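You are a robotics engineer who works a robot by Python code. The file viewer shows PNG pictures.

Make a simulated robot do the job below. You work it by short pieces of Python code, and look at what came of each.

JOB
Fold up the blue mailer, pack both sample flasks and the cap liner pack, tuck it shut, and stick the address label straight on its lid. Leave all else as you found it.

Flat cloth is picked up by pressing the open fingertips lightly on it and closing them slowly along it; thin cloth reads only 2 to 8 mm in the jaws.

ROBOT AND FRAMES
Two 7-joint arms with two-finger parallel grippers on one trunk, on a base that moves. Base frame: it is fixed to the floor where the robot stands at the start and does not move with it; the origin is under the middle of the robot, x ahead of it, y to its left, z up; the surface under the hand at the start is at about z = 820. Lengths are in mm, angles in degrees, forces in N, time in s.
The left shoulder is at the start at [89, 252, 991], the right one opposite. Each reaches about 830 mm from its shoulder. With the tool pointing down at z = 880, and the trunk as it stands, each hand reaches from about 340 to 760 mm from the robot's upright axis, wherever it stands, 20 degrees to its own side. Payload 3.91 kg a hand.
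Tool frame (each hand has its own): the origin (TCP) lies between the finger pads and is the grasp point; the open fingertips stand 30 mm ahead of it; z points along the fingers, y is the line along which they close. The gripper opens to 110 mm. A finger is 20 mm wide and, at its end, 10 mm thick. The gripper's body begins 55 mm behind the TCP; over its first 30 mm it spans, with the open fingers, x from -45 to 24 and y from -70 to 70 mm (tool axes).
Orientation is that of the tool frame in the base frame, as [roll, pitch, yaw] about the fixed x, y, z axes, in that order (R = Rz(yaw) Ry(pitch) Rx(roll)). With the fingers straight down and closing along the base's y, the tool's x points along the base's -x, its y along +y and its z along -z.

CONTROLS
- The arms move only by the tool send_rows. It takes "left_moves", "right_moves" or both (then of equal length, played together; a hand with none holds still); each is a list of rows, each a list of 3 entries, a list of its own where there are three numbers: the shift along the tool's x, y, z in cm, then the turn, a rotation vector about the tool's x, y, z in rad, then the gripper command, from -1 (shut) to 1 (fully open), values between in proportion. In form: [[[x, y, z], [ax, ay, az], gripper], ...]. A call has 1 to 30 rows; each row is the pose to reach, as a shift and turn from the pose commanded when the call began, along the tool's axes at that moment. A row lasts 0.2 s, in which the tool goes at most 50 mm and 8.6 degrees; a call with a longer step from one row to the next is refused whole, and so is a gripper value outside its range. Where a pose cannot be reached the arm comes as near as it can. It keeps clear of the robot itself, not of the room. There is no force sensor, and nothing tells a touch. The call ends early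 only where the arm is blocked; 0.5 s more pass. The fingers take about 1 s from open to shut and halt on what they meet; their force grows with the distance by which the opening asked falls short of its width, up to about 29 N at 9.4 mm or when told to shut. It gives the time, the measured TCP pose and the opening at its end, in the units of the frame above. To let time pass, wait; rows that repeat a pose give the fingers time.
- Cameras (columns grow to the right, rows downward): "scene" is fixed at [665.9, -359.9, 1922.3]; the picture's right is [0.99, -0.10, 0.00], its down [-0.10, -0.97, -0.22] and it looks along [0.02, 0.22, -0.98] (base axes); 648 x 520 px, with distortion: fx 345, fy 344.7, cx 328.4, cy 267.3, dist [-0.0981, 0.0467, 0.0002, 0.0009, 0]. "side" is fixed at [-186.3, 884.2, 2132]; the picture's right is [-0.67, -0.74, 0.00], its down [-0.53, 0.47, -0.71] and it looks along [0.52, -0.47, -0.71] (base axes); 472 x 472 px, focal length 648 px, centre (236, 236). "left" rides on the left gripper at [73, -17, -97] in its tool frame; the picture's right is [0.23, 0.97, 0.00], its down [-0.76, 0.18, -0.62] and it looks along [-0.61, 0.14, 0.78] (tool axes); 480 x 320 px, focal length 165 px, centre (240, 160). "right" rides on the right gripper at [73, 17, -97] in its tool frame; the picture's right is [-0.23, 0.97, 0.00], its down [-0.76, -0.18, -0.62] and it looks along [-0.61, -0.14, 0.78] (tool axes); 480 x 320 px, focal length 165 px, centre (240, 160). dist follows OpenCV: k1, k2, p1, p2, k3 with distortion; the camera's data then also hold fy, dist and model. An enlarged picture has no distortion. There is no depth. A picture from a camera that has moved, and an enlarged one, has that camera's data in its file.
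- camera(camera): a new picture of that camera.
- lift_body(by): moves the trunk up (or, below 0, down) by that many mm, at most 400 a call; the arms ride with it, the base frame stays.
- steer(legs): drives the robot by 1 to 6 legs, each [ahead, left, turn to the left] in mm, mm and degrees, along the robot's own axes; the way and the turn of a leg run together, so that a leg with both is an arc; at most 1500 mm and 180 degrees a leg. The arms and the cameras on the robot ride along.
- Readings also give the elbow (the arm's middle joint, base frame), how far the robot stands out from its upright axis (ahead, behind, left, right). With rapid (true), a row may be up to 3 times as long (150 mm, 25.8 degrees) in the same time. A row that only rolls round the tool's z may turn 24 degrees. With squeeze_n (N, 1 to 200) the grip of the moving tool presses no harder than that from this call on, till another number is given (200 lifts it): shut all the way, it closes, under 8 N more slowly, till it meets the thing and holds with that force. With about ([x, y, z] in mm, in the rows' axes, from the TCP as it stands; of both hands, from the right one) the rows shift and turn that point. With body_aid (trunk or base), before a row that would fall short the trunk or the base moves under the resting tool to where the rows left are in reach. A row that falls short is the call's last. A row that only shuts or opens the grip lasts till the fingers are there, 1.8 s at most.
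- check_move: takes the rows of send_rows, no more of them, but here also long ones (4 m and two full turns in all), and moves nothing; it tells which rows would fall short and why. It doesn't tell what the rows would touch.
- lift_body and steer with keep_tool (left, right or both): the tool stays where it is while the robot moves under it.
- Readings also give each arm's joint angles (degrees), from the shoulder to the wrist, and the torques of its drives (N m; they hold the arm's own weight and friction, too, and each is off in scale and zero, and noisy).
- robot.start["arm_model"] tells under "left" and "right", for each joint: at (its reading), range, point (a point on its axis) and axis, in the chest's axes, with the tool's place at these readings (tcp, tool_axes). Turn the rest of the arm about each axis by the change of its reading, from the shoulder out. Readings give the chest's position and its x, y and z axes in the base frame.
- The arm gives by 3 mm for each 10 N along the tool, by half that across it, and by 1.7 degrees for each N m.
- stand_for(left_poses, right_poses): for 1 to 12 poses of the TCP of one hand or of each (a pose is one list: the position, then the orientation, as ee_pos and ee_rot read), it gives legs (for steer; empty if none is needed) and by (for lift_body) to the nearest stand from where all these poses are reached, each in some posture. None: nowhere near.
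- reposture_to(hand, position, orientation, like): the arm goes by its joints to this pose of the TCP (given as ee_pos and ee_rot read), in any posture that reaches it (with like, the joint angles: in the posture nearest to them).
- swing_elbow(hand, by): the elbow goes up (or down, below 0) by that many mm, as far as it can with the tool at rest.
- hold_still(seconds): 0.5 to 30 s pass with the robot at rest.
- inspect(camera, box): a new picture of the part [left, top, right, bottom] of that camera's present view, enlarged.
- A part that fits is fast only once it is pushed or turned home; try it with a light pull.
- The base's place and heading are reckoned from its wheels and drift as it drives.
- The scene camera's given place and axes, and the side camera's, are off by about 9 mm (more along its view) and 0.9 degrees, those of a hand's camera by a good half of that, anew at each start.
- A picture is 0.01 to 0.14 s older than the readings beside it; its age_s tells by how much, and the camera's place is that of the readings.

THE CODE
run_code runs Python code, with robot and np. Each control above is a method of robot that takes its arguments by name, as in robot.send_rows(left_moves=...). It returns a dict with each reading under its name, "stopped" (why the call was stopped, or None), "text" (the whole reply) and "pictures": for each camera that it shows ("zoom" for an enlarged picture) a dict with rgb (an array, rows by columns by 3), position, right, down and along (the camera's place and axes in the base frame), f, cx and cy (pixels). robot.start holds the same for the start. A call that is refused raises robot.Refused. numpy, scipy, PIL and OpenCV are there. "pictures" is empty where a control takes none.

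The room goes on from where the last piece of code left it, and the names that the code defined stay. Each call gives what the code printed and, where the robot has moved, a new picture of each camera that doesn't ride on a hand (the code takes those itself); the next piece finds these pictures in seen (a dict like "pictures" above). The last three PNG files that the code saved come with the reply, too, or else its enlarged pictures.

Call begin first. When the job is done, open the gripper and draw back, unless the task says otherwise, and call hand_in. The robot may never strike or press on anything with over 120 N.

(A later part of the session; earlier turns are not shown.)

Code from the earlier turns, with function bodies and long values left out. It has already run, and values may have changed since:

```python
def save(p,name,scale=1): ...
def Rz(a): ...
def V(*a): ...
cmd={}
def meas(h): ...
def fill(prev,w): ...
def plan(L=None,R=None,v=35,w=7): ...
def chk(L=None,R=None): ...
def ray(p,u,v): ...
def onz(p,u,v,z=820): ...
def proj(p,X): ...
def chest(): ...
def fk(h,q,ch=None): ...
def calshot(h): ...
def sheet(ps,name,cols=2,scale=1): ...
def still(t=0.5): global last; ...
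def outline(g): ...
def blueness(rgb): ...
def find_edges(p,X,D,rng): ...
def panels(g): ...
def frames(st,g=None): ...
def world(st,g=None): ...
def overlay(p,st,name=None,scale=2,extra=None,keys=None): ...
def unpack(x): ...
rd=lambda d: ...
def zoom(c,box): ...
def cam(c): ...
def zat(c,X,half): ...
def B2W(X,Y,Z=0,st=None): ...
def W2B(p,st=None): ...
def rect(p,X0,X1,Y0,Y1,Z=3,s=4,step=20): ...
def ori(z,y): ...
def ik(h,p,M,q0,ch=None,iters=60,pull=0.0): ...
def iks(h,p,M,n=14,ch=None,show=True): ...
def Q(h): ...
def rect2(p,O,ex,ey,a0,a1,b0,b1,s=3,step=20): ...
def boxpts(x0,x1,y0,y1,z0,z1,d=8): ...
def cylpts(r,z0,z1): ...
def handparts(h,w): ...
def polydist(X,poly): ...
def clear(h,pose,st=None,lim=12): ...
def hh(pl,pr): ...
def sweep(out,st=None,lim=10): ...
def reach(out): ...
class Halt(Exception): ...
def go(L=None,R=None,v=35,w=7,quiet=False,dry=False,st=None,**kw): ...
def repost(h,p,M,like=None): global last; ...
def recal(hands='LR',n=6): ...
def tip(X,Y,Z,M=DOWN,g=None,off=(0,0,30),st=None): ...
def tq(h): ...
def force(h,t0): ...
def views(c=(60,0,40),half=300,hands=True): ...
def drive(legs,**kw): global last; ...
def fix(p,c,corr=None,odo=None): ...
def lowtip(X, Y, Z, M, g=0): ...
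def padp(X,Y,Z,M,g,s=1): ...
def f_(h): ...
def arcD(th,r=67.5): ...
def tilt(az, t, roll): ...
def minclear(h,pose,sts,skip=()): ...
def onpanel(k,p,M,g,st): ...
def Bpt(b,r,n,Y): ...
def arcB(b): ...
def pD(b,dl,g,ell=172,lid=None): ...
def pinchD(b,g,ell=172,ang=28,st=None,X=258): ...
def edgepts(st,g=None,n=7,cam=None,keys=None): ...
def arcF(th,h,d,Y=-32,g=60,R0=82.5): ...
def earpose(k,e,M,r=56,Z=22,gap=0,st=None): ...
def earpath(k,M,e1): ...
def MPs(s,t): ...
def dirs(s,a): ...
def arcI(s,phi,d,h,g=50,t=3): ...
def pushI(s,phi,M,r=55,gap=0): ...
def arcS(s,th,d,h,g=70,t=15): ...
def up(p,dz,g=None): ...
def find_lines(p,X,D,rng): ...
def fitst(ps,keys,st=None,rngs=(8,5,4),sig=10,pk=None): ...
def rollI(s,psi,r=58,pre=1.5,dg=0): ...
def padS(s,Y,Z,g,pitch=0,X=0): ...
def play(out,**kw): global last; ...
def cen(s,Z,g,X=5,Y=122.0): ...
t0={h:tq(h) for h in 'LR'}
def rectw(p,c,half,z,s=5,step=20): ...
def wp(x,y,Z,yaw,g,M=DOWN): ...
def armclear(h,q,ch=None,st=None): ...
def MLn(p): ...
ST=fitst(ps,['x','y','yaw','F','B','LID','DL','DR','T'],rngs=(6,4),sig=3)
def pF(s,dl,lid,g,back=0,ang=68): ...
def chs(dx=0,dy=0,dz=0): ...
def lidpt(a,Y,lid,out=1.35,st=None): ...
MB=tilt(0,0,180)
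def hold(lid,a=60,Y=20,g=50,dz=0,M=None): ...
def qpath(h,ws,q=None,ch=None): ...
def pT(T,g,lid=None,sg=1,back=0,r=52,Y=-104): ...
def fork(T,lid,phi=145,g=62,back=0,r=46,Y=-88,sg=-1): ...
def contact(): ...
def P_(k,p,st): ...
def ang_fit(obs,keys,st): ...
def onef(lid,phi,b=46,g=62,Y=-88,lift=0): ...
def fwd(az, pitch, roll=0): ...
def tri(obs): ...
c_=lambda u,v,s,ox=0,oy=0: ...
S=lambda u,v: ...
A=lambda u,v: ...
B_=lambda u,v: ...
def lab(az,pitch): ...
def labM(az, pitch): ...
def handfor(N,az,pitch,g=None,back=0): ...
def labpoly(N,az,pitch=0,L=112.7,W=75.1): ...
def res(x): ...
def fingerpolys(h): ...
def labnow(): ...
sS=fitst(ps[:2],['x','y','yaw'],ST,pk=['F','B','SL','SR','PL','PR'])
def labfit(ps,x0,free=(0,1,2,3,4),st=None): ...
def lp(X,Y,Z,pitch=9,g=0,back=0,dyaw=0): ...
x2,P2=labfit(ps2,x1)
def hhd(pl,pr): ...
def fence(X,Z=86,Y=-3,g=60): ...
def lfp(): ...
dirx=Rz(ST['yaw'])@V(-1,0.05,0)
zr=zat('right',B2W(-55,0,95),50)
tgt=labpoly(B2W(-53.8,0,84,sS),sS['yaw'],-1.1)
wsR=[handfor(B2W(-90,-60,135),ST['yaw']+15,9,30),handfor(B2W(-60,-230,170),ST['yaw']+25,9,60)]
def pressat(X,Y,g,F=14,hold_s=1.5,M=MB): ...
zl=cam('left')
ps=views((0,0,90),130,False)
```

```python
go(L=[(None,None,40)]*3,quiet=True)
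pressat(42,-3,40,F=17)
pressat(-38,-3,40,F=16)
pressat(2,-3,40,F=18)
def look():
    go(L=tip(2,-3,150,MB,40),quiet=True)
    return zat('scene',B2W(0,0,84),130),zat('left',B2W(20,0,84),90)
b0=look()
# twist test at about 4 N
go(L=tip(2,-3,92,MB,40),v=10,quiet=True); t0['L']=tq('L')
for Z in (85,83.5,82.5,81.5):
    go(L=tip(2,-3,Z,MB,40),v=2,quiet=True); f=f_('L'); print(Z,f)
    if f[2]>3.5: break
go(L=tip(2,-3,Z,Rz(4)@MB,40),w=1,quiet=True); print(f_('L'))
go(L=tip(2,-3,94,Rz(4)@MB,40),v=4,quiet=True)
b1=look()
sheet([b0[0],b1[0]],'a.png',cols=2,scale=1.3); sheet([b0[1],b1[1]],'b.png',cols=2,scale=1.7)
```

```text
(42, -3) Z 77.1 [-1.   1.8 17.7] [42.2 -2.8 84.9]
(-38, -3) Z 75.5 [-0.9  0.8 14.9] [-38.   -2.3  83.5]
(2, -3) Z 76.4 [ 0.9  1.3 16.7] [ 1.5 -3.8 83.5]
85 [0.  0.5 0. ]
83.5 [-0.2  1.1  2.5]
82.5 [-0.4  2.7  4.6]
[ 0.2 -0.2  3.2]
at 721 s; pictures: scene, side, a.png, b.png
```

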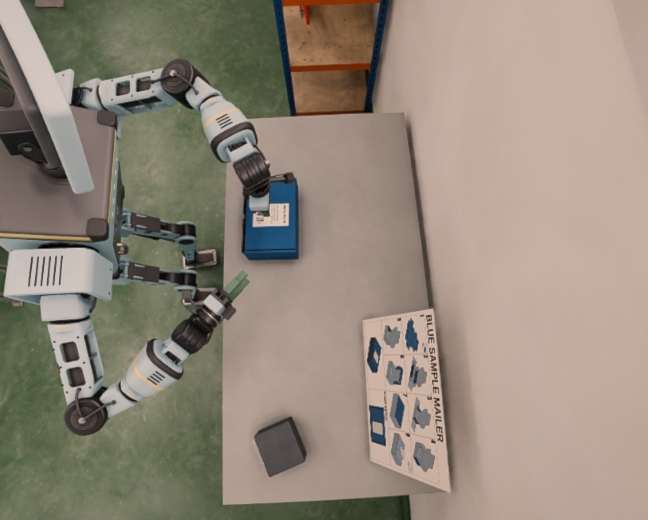

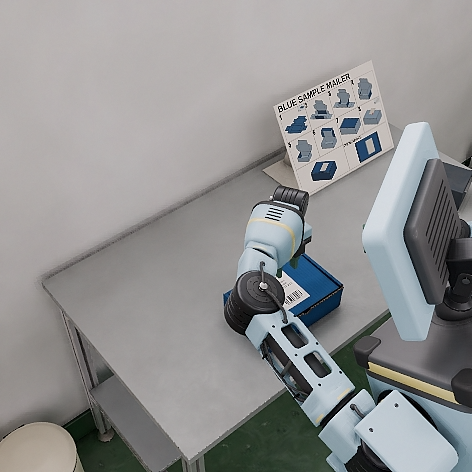

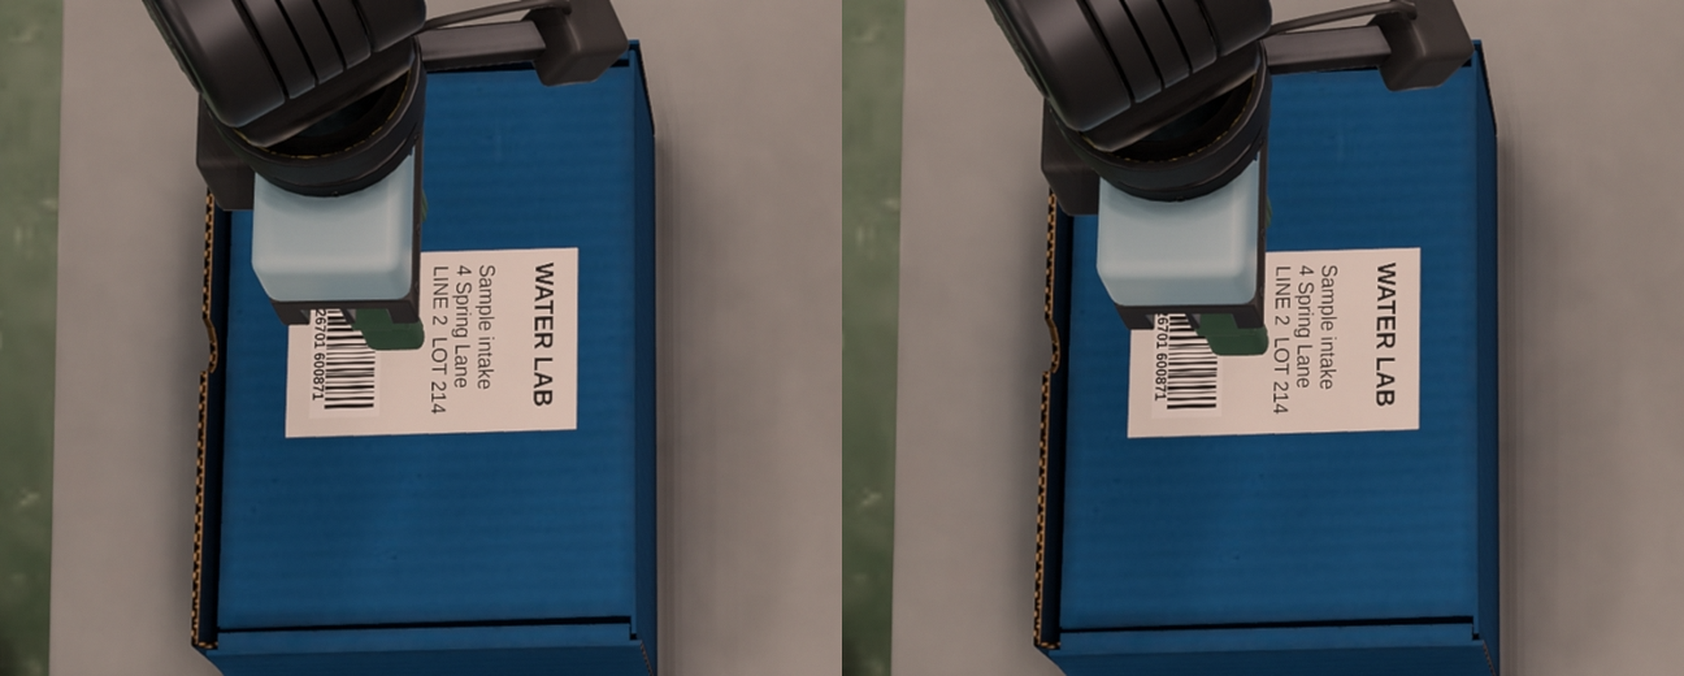

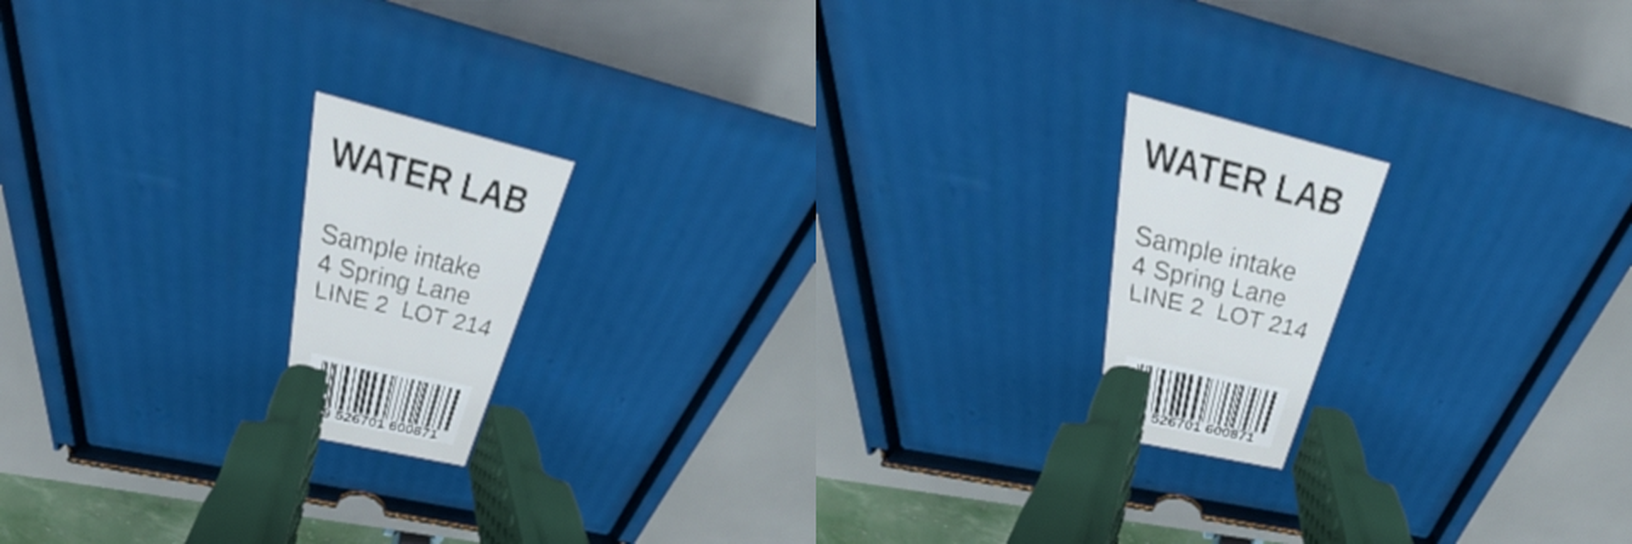

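```python
def lidlabel(p):
    s=fitst([p,zat('side',B2W(0,0,60),200)],['x','y','yaw'],sS,pk=['F','B','SL','SR','PL','PR'])
    return s
go(L=[tip(2,-3,110,MB,90)]*3,quiet=True)
go(L=tip(2,-3,90,MB,90),v=8,quiet=True); t0['L']=tq('L')
for Z in (85,83.8,82.8,82):
    go(L=tip(2,-3,Z,MB,90),v=2,quiet=True); f=f_('L'); print(Z,f)
    if f[2]>1.2: break
c0=zat('left',B2W(2,-30,84),45); s0=zat('scene',B2W(0,0,84),130)
for Y in (1,4,7):
    go(L=tip(2,Y,Z,MB,90),v=1.5,quiet=True); print(Y,f_('L'),W2B(meas('L')[0]).round(1))
c1=zat('left',B2W(2,-30,84),45)
go(L=tip(2,4,Z+3,MB,90),v=2,quiet=True)
go(L=tip(2,0,110,MB,90),v=8,quiet=True)
b2=look()
sheet([b1[0],b2[0]],'a.png',cols=2,scale=1.3); sheet([c0,c1,b1[1],b2[1]],'b.png',cols=2,scale=1.7)
```

```text
85 [ 0.5 -0.3 -0.9]
83.8 [-0.4  0.7  1.3]
1 [ 0.2 -1.   0.1] [  1.    1.5 114.6]
4 [ 0.5 -0.5 -1.5] [  2.1   4.5 114.5]
7 [-0. -1. -1.] [  1.9   6.3 114.6]
at 729 s; pictures: scene, side, a.png, b.png
```

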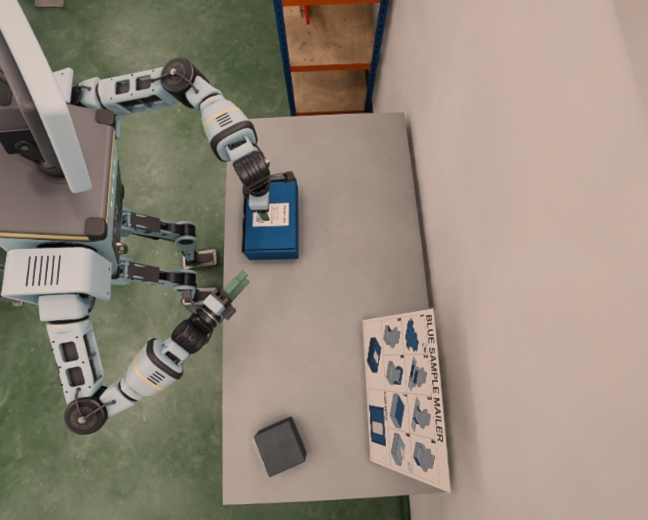

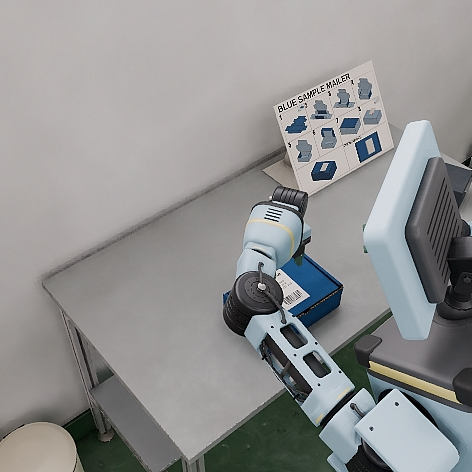

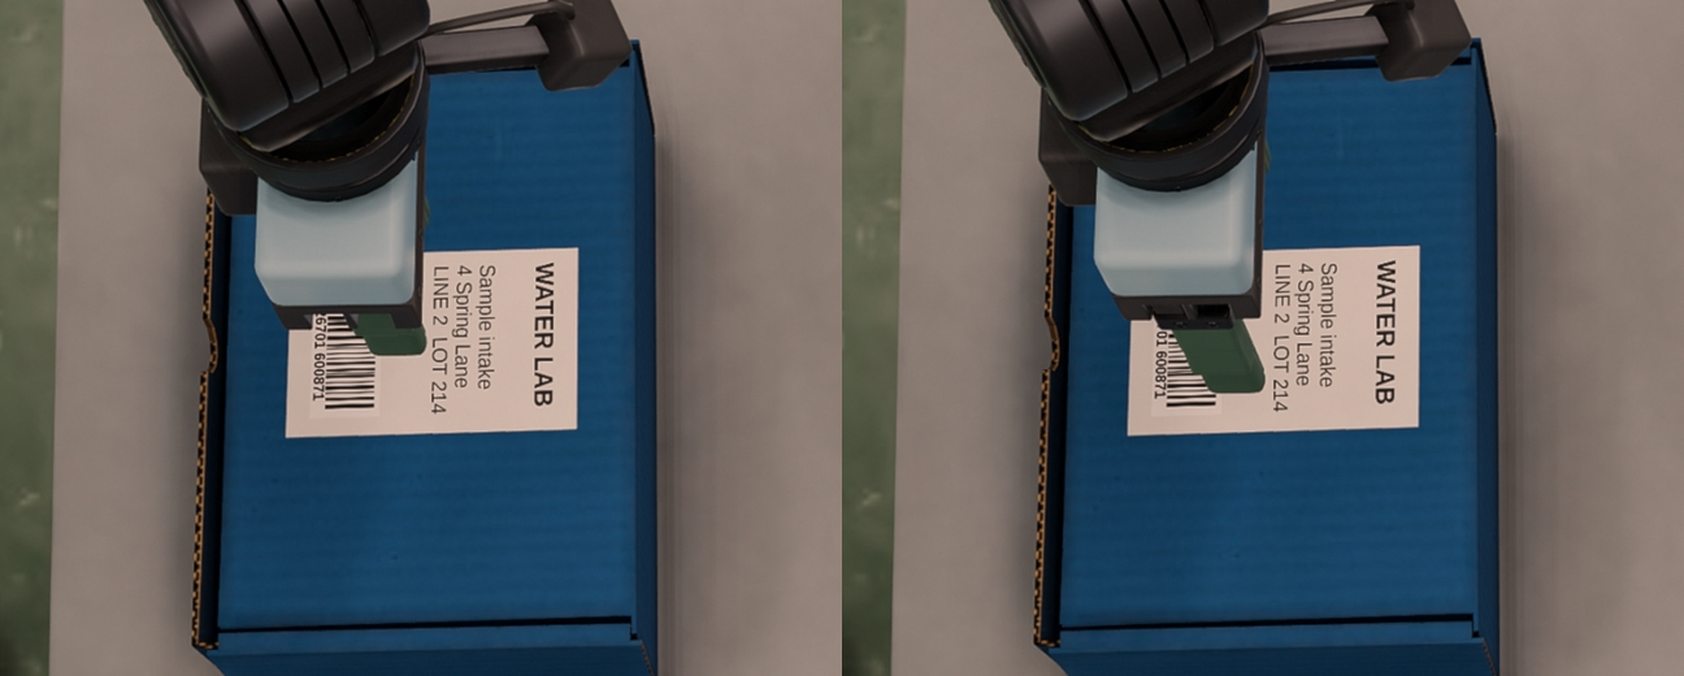

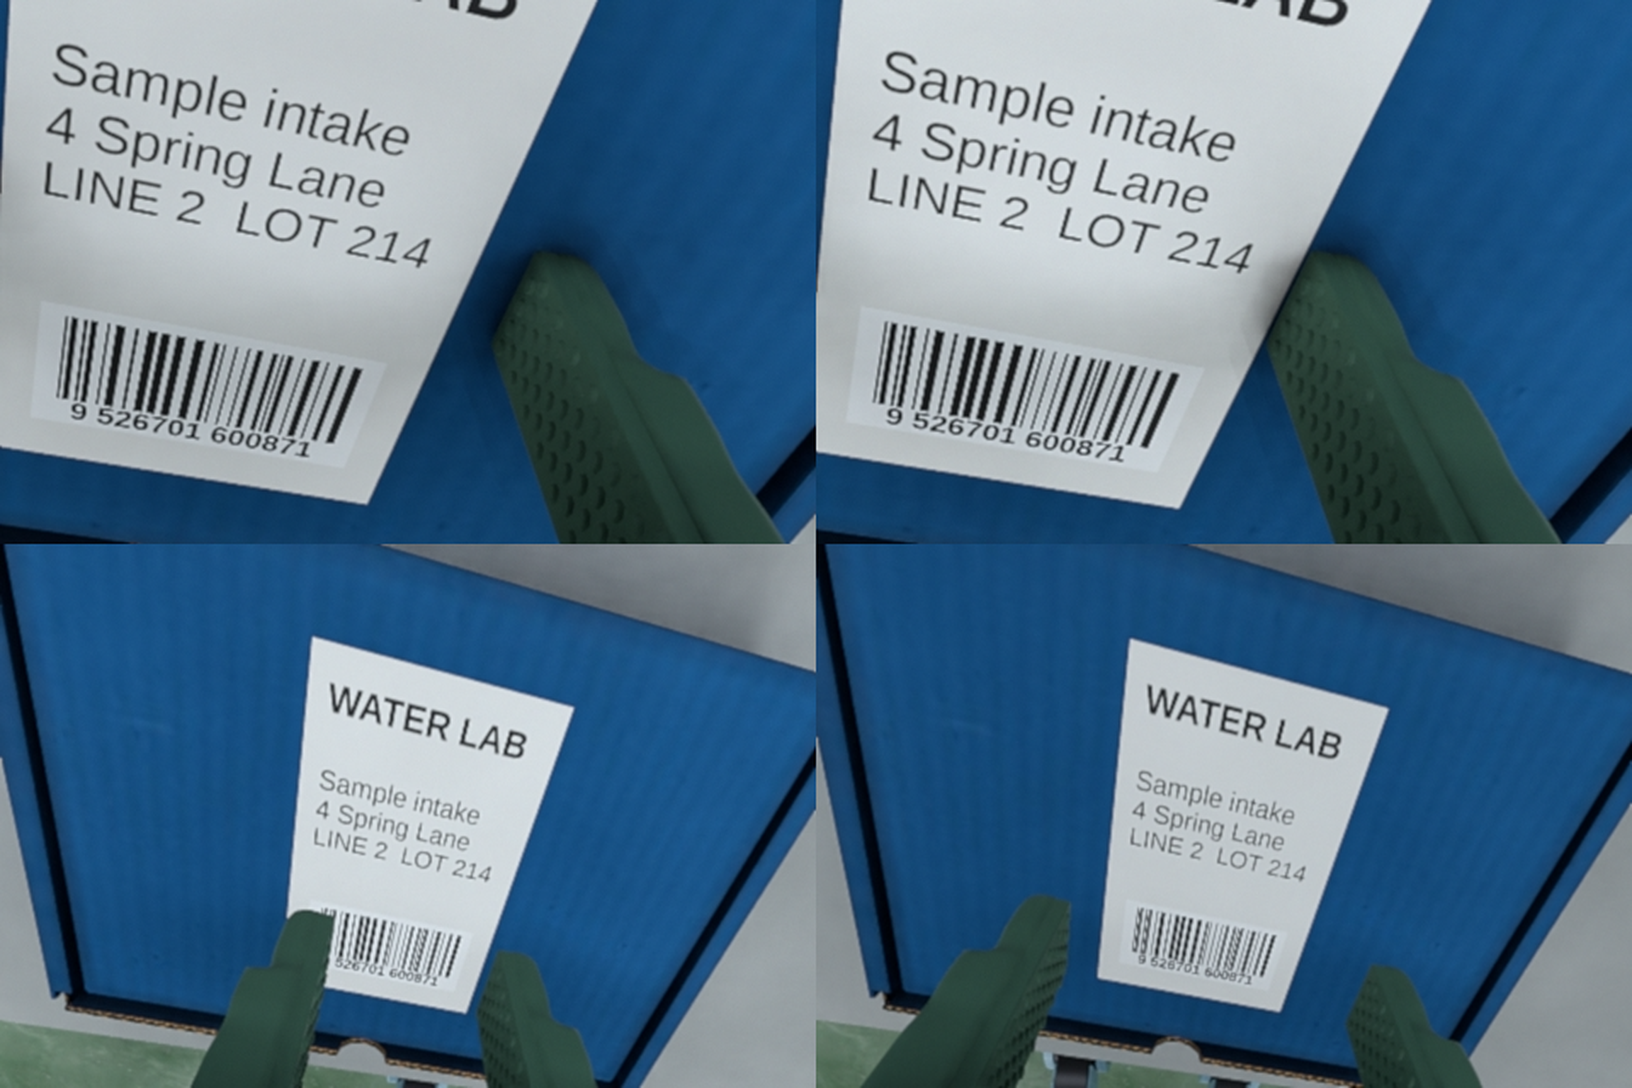

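```python
go(L=[tip(2,3,110,MB,90)]*3,quiet=True)
go(L=tip(2,3,90,MB,90),v=8,quiet=True); t0['L']=tq('L')
for Z in (85,83.3):
    go(L=tip(2,3,Z,MB,90),v=2,quiet=True); f=f_('L'); print(Z,f)
c0=zat('left',B2W(2,-30,84),45)
for Y in (7,10,13):
    go(L=tip(2,Y,Z,MB,90),v=1.5,quiet=True); print(Y,f_('L'),W2B(meas('L')[0]).round(1))
c1=zat('left',B2W(2,-30,84),45)
go(L=tip(2,10,Z+3,MB,90),v=2,quiet=True)
go(L=tip(2,4,110,MB,90),v=8,quiet=True)
go(L=tip(2,-3,150,MB,90),quiet=True)
b3=(zat('scene',B2W(0,0,84),130),zat('left',B2W(20,0,84),90))
sheet([b2[0],b3[0]],'a.png',cols=2,scale=1.3); sheet([c0,c1,b2[1],b3[1]],'b.png',cols=2,scale=1.7)
```

```text
85 [-0.7  0.7  0.2]
83.3 [-0.2  0.6  1.7]
7 [-0.2 -1.6  2.4] [  1.9   7.5 114.3]
10 [ 0.4 -1.4  3.3] [  1.5  10.  113.8]
13 [-0.4 -1.7  3.2] [  2.   14.2 113.8]
at 739 s; pictures: scene, side, a.png, b.png
```

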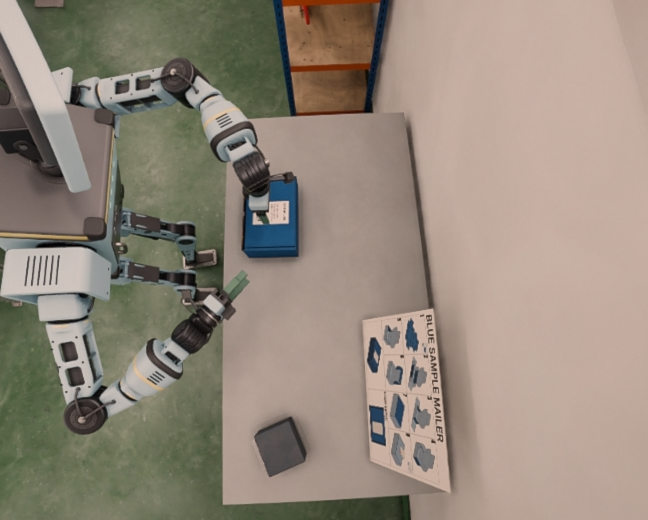

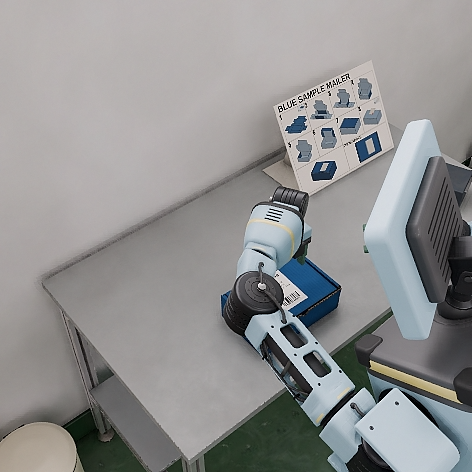

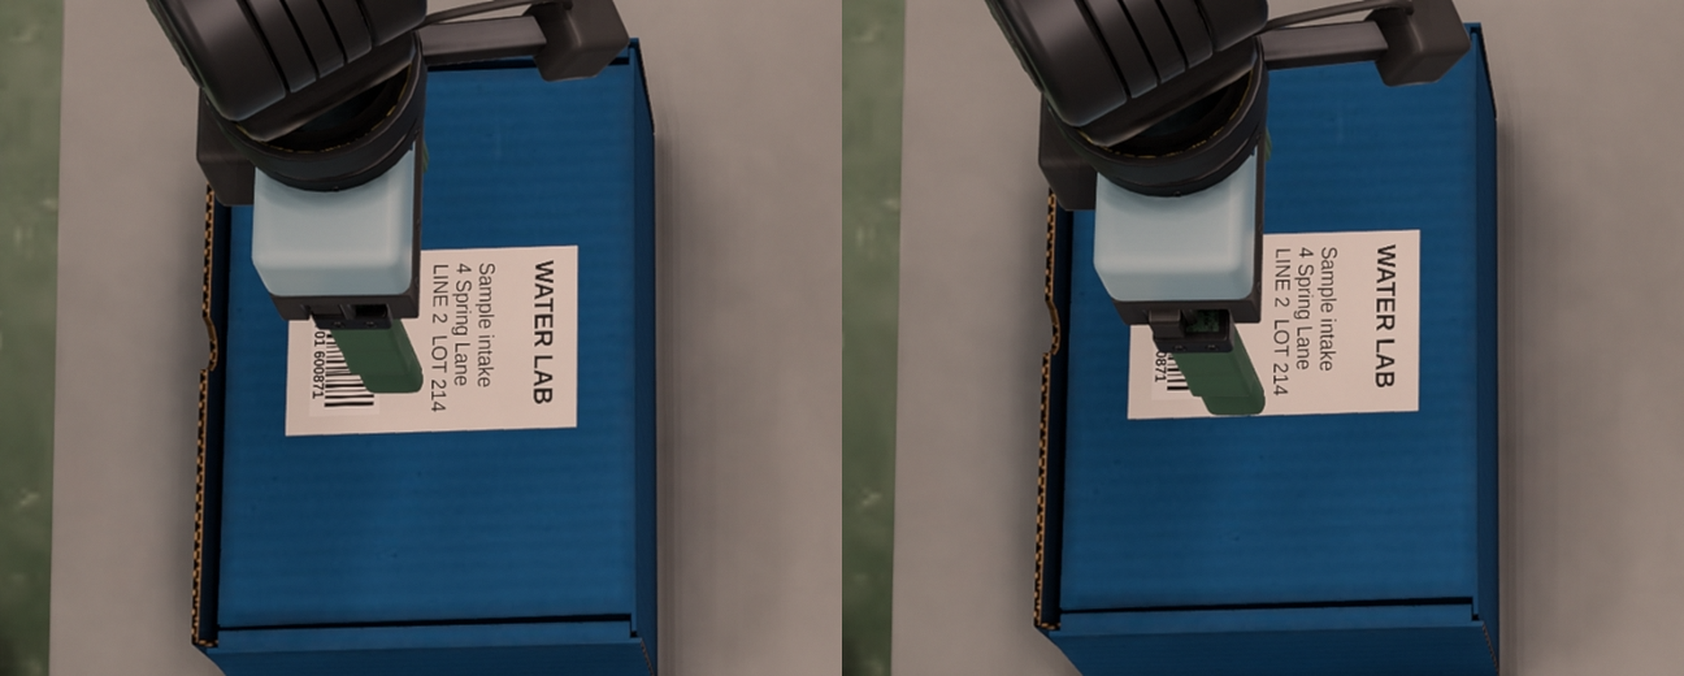

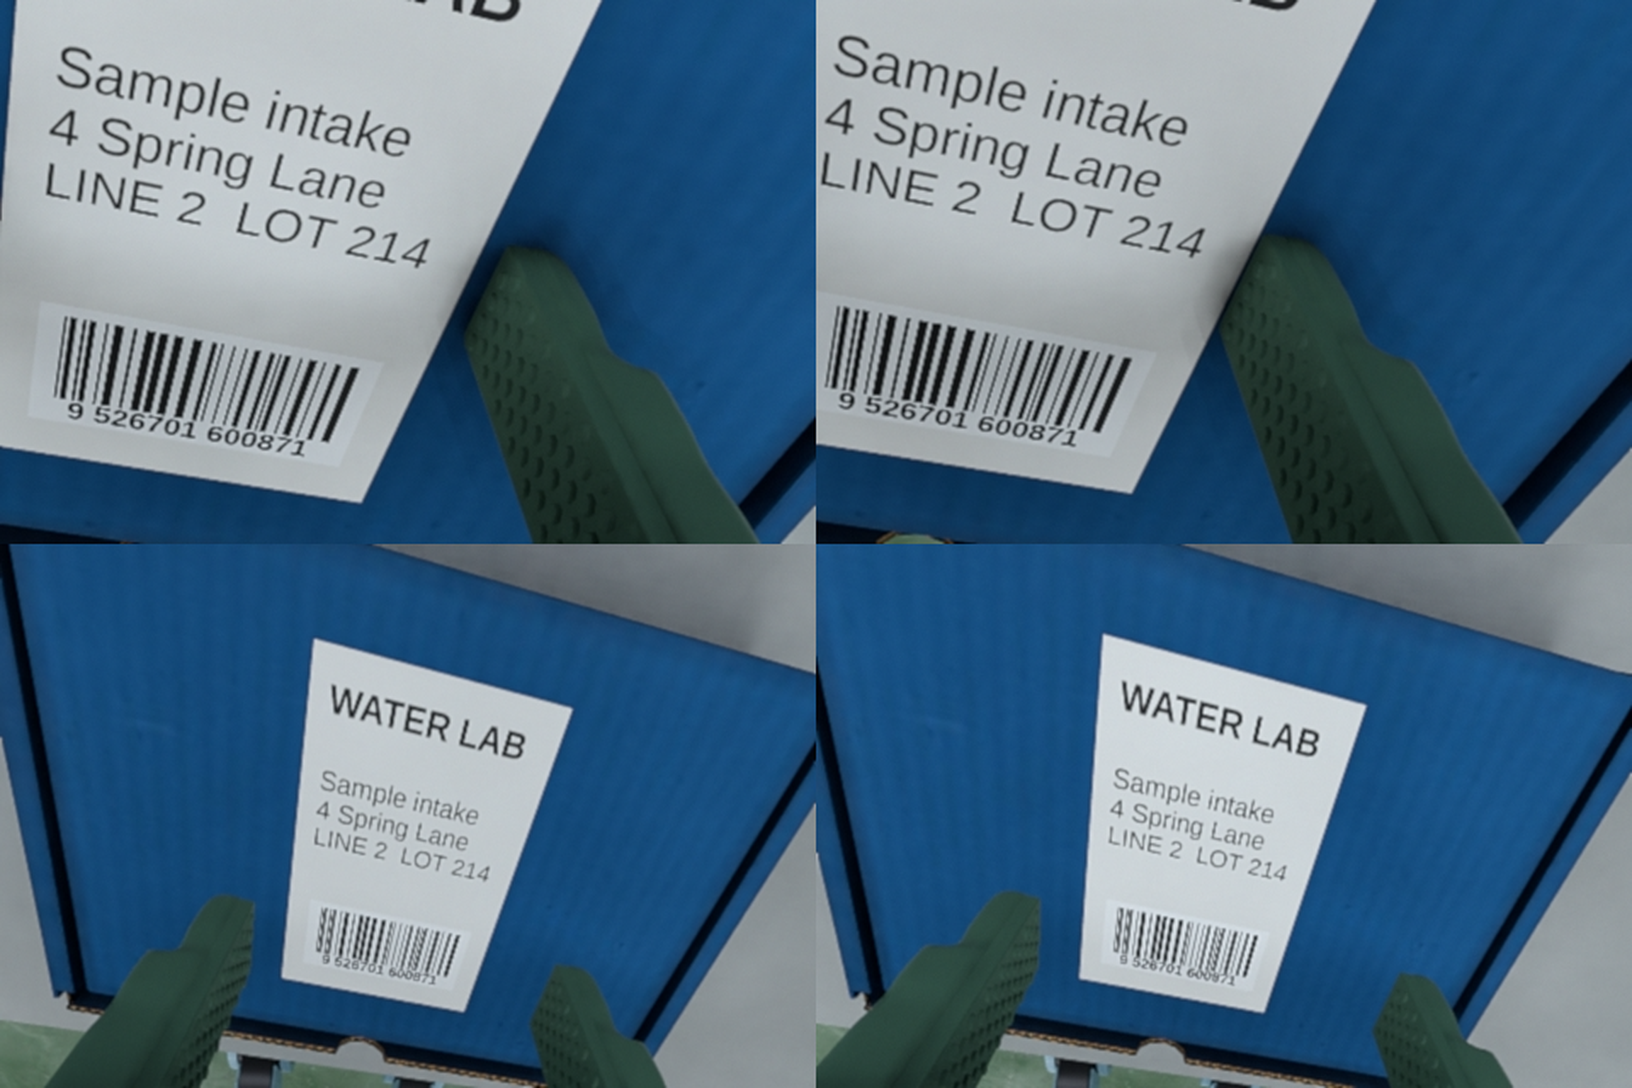

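```python
wsL=[tip(0,60,200,MB,108),tip(-20,330,240,tilt(0,0,-120),108)]
wsR=[(cmd['R'][0]+V(-20,-110,70),None,108)]
go(L=wsL,R=wsR,dry=True)
go(L=wsL,R=wsR)
still(10)
sS=dict(sS,y=sS['y']+7.5)
ps=[zat('scene',B2W(0,0,60,sS),160),zat('side',B2W(0,0,60,sS),170)]
sS=fitst(ps,['x','y','yaw','F'],sS,pk=['F','B','SL','SR','PL','PR'])
xf,Pf=labfit(ps,[-54,-2,84,0,-1.1],free=(0,1,3))
sheet(ps,'a.png',cols=2,scale=1.3)
a=cam('scene')['rgb']; s0_=robot.start['pictures']['scene']['rgb']
sheet([s0_,a],'b.png',cols=2,scale=1.3)
```

```text
n 13 clear: {}
L pos [ 538.   410.6 1091.8] rot [-179.8   -0.1   55.7] w 107.7 err [ 2.6 -0.9  1.8] 0.3deg q [ 144.   44. -106.   84.  108.  -96.  -86.] el [ 279.  580. 1242.]
R pos [ 427.6 -267.4 1063.5] rot [ 98.5  -3.8 135.6] w 107.6 err [-0.6 -0.   1.7] 0.3deg q [  1.  61.  38. 122. 123. -44.  47.] el [   7. -439.  992.]
t 742.4 stopped None
[14, 11, 2, 20] med 0.23 {'x': 531.0, 'y': 92.3, 'yaw': -3.9, 'F': 86.8}
label [-54.6  -1.1  84.   -0.   -1.1] centre [ 1.7 -1.1 85.1] med 1.38 far Z [86.2, 86.2]
at 752 s; pictures: scene, side, a.png, b.png
```

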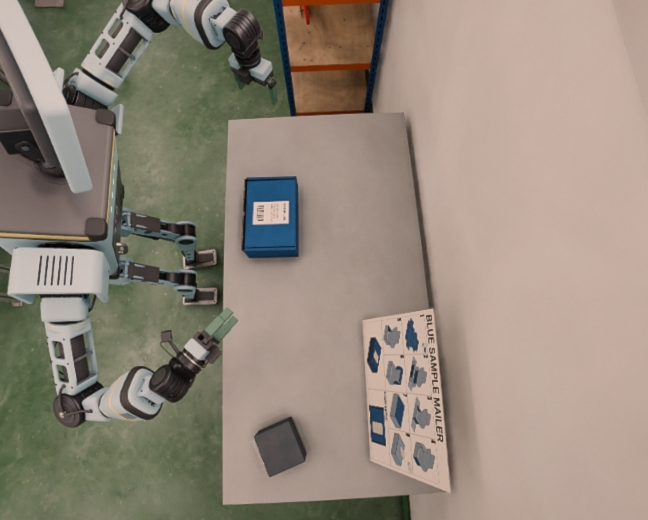

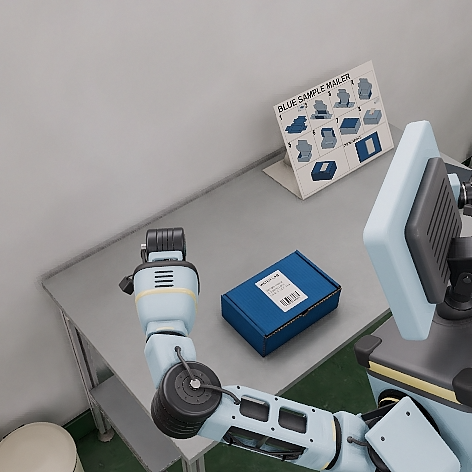

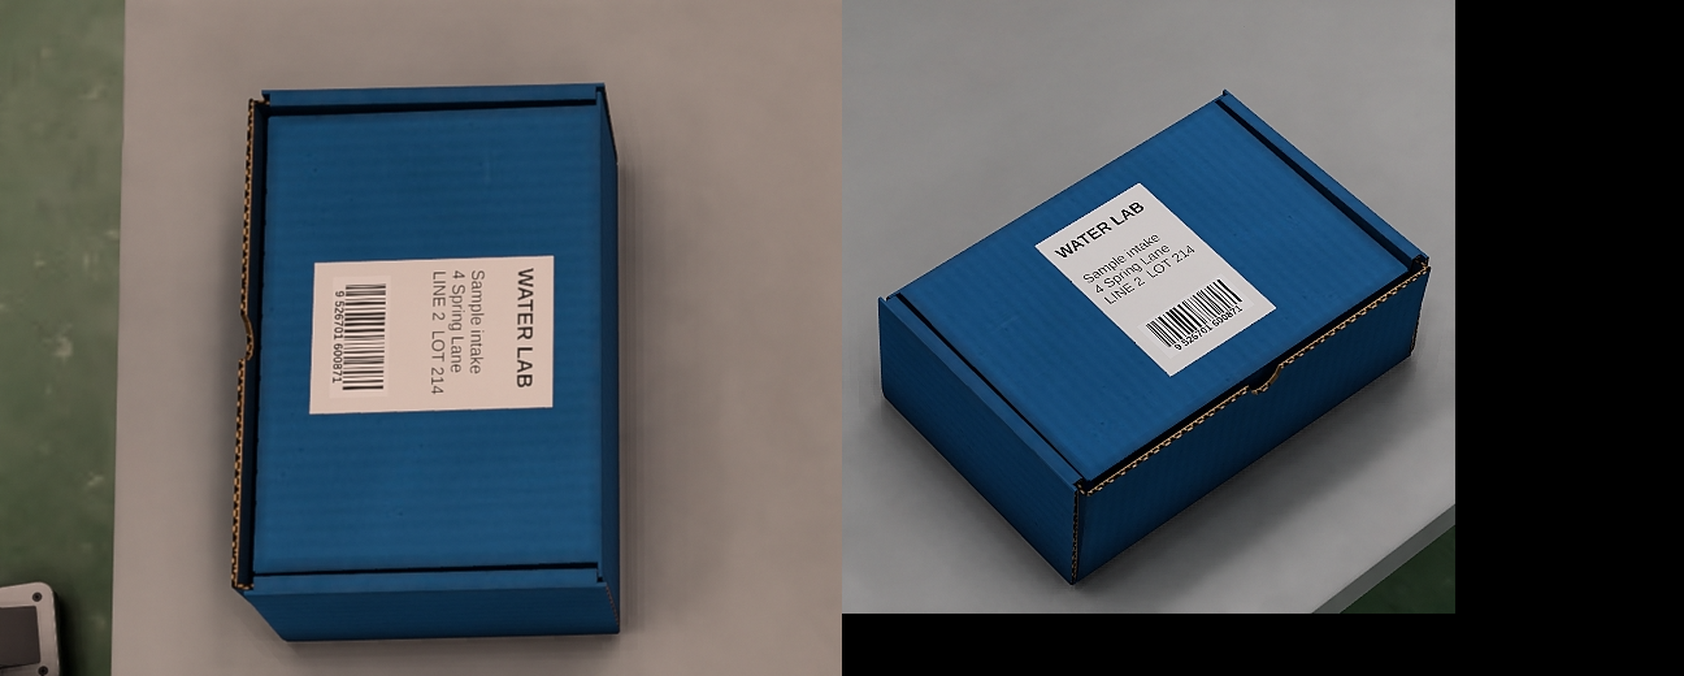

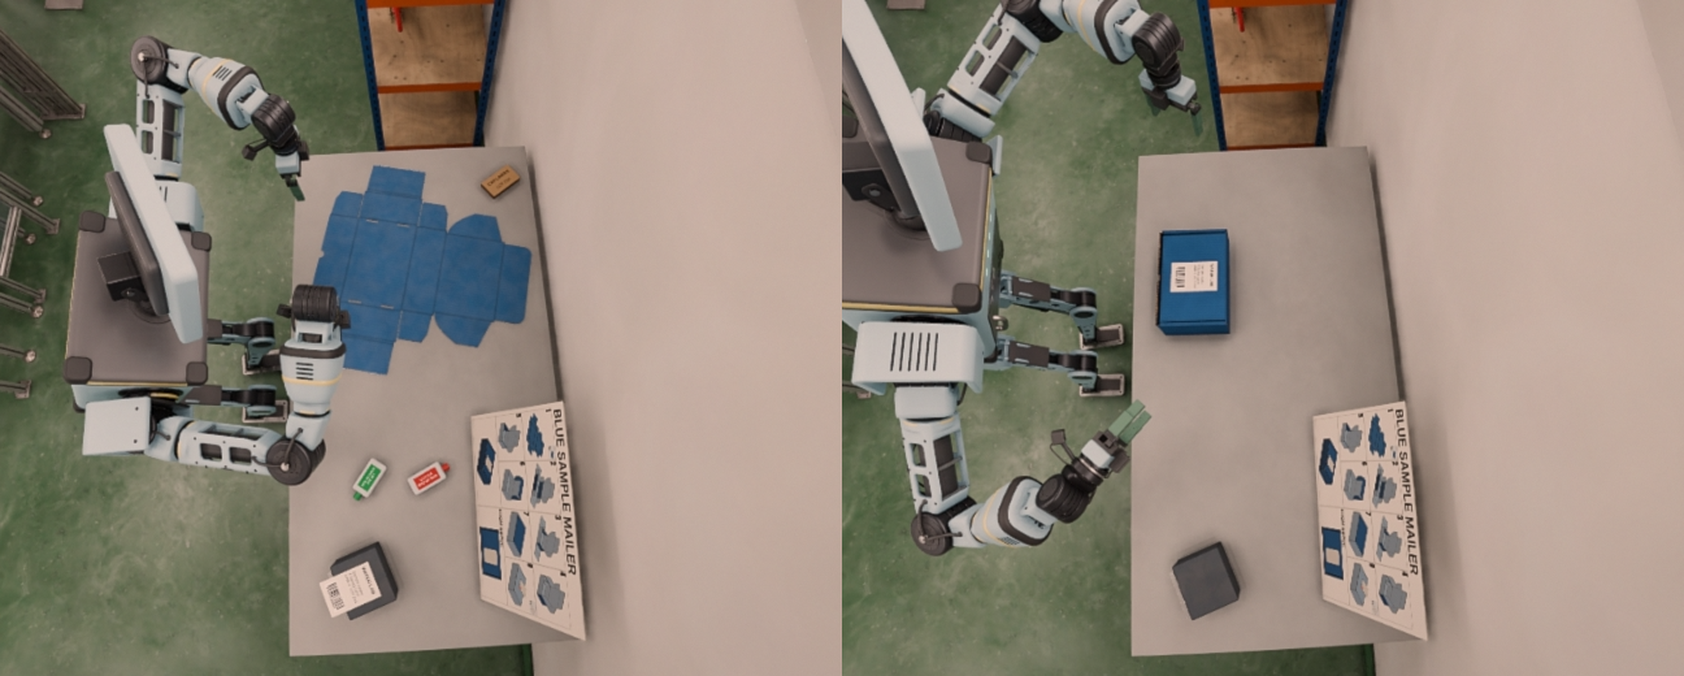

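Request:
hand_in()

```text
Handed in.
```

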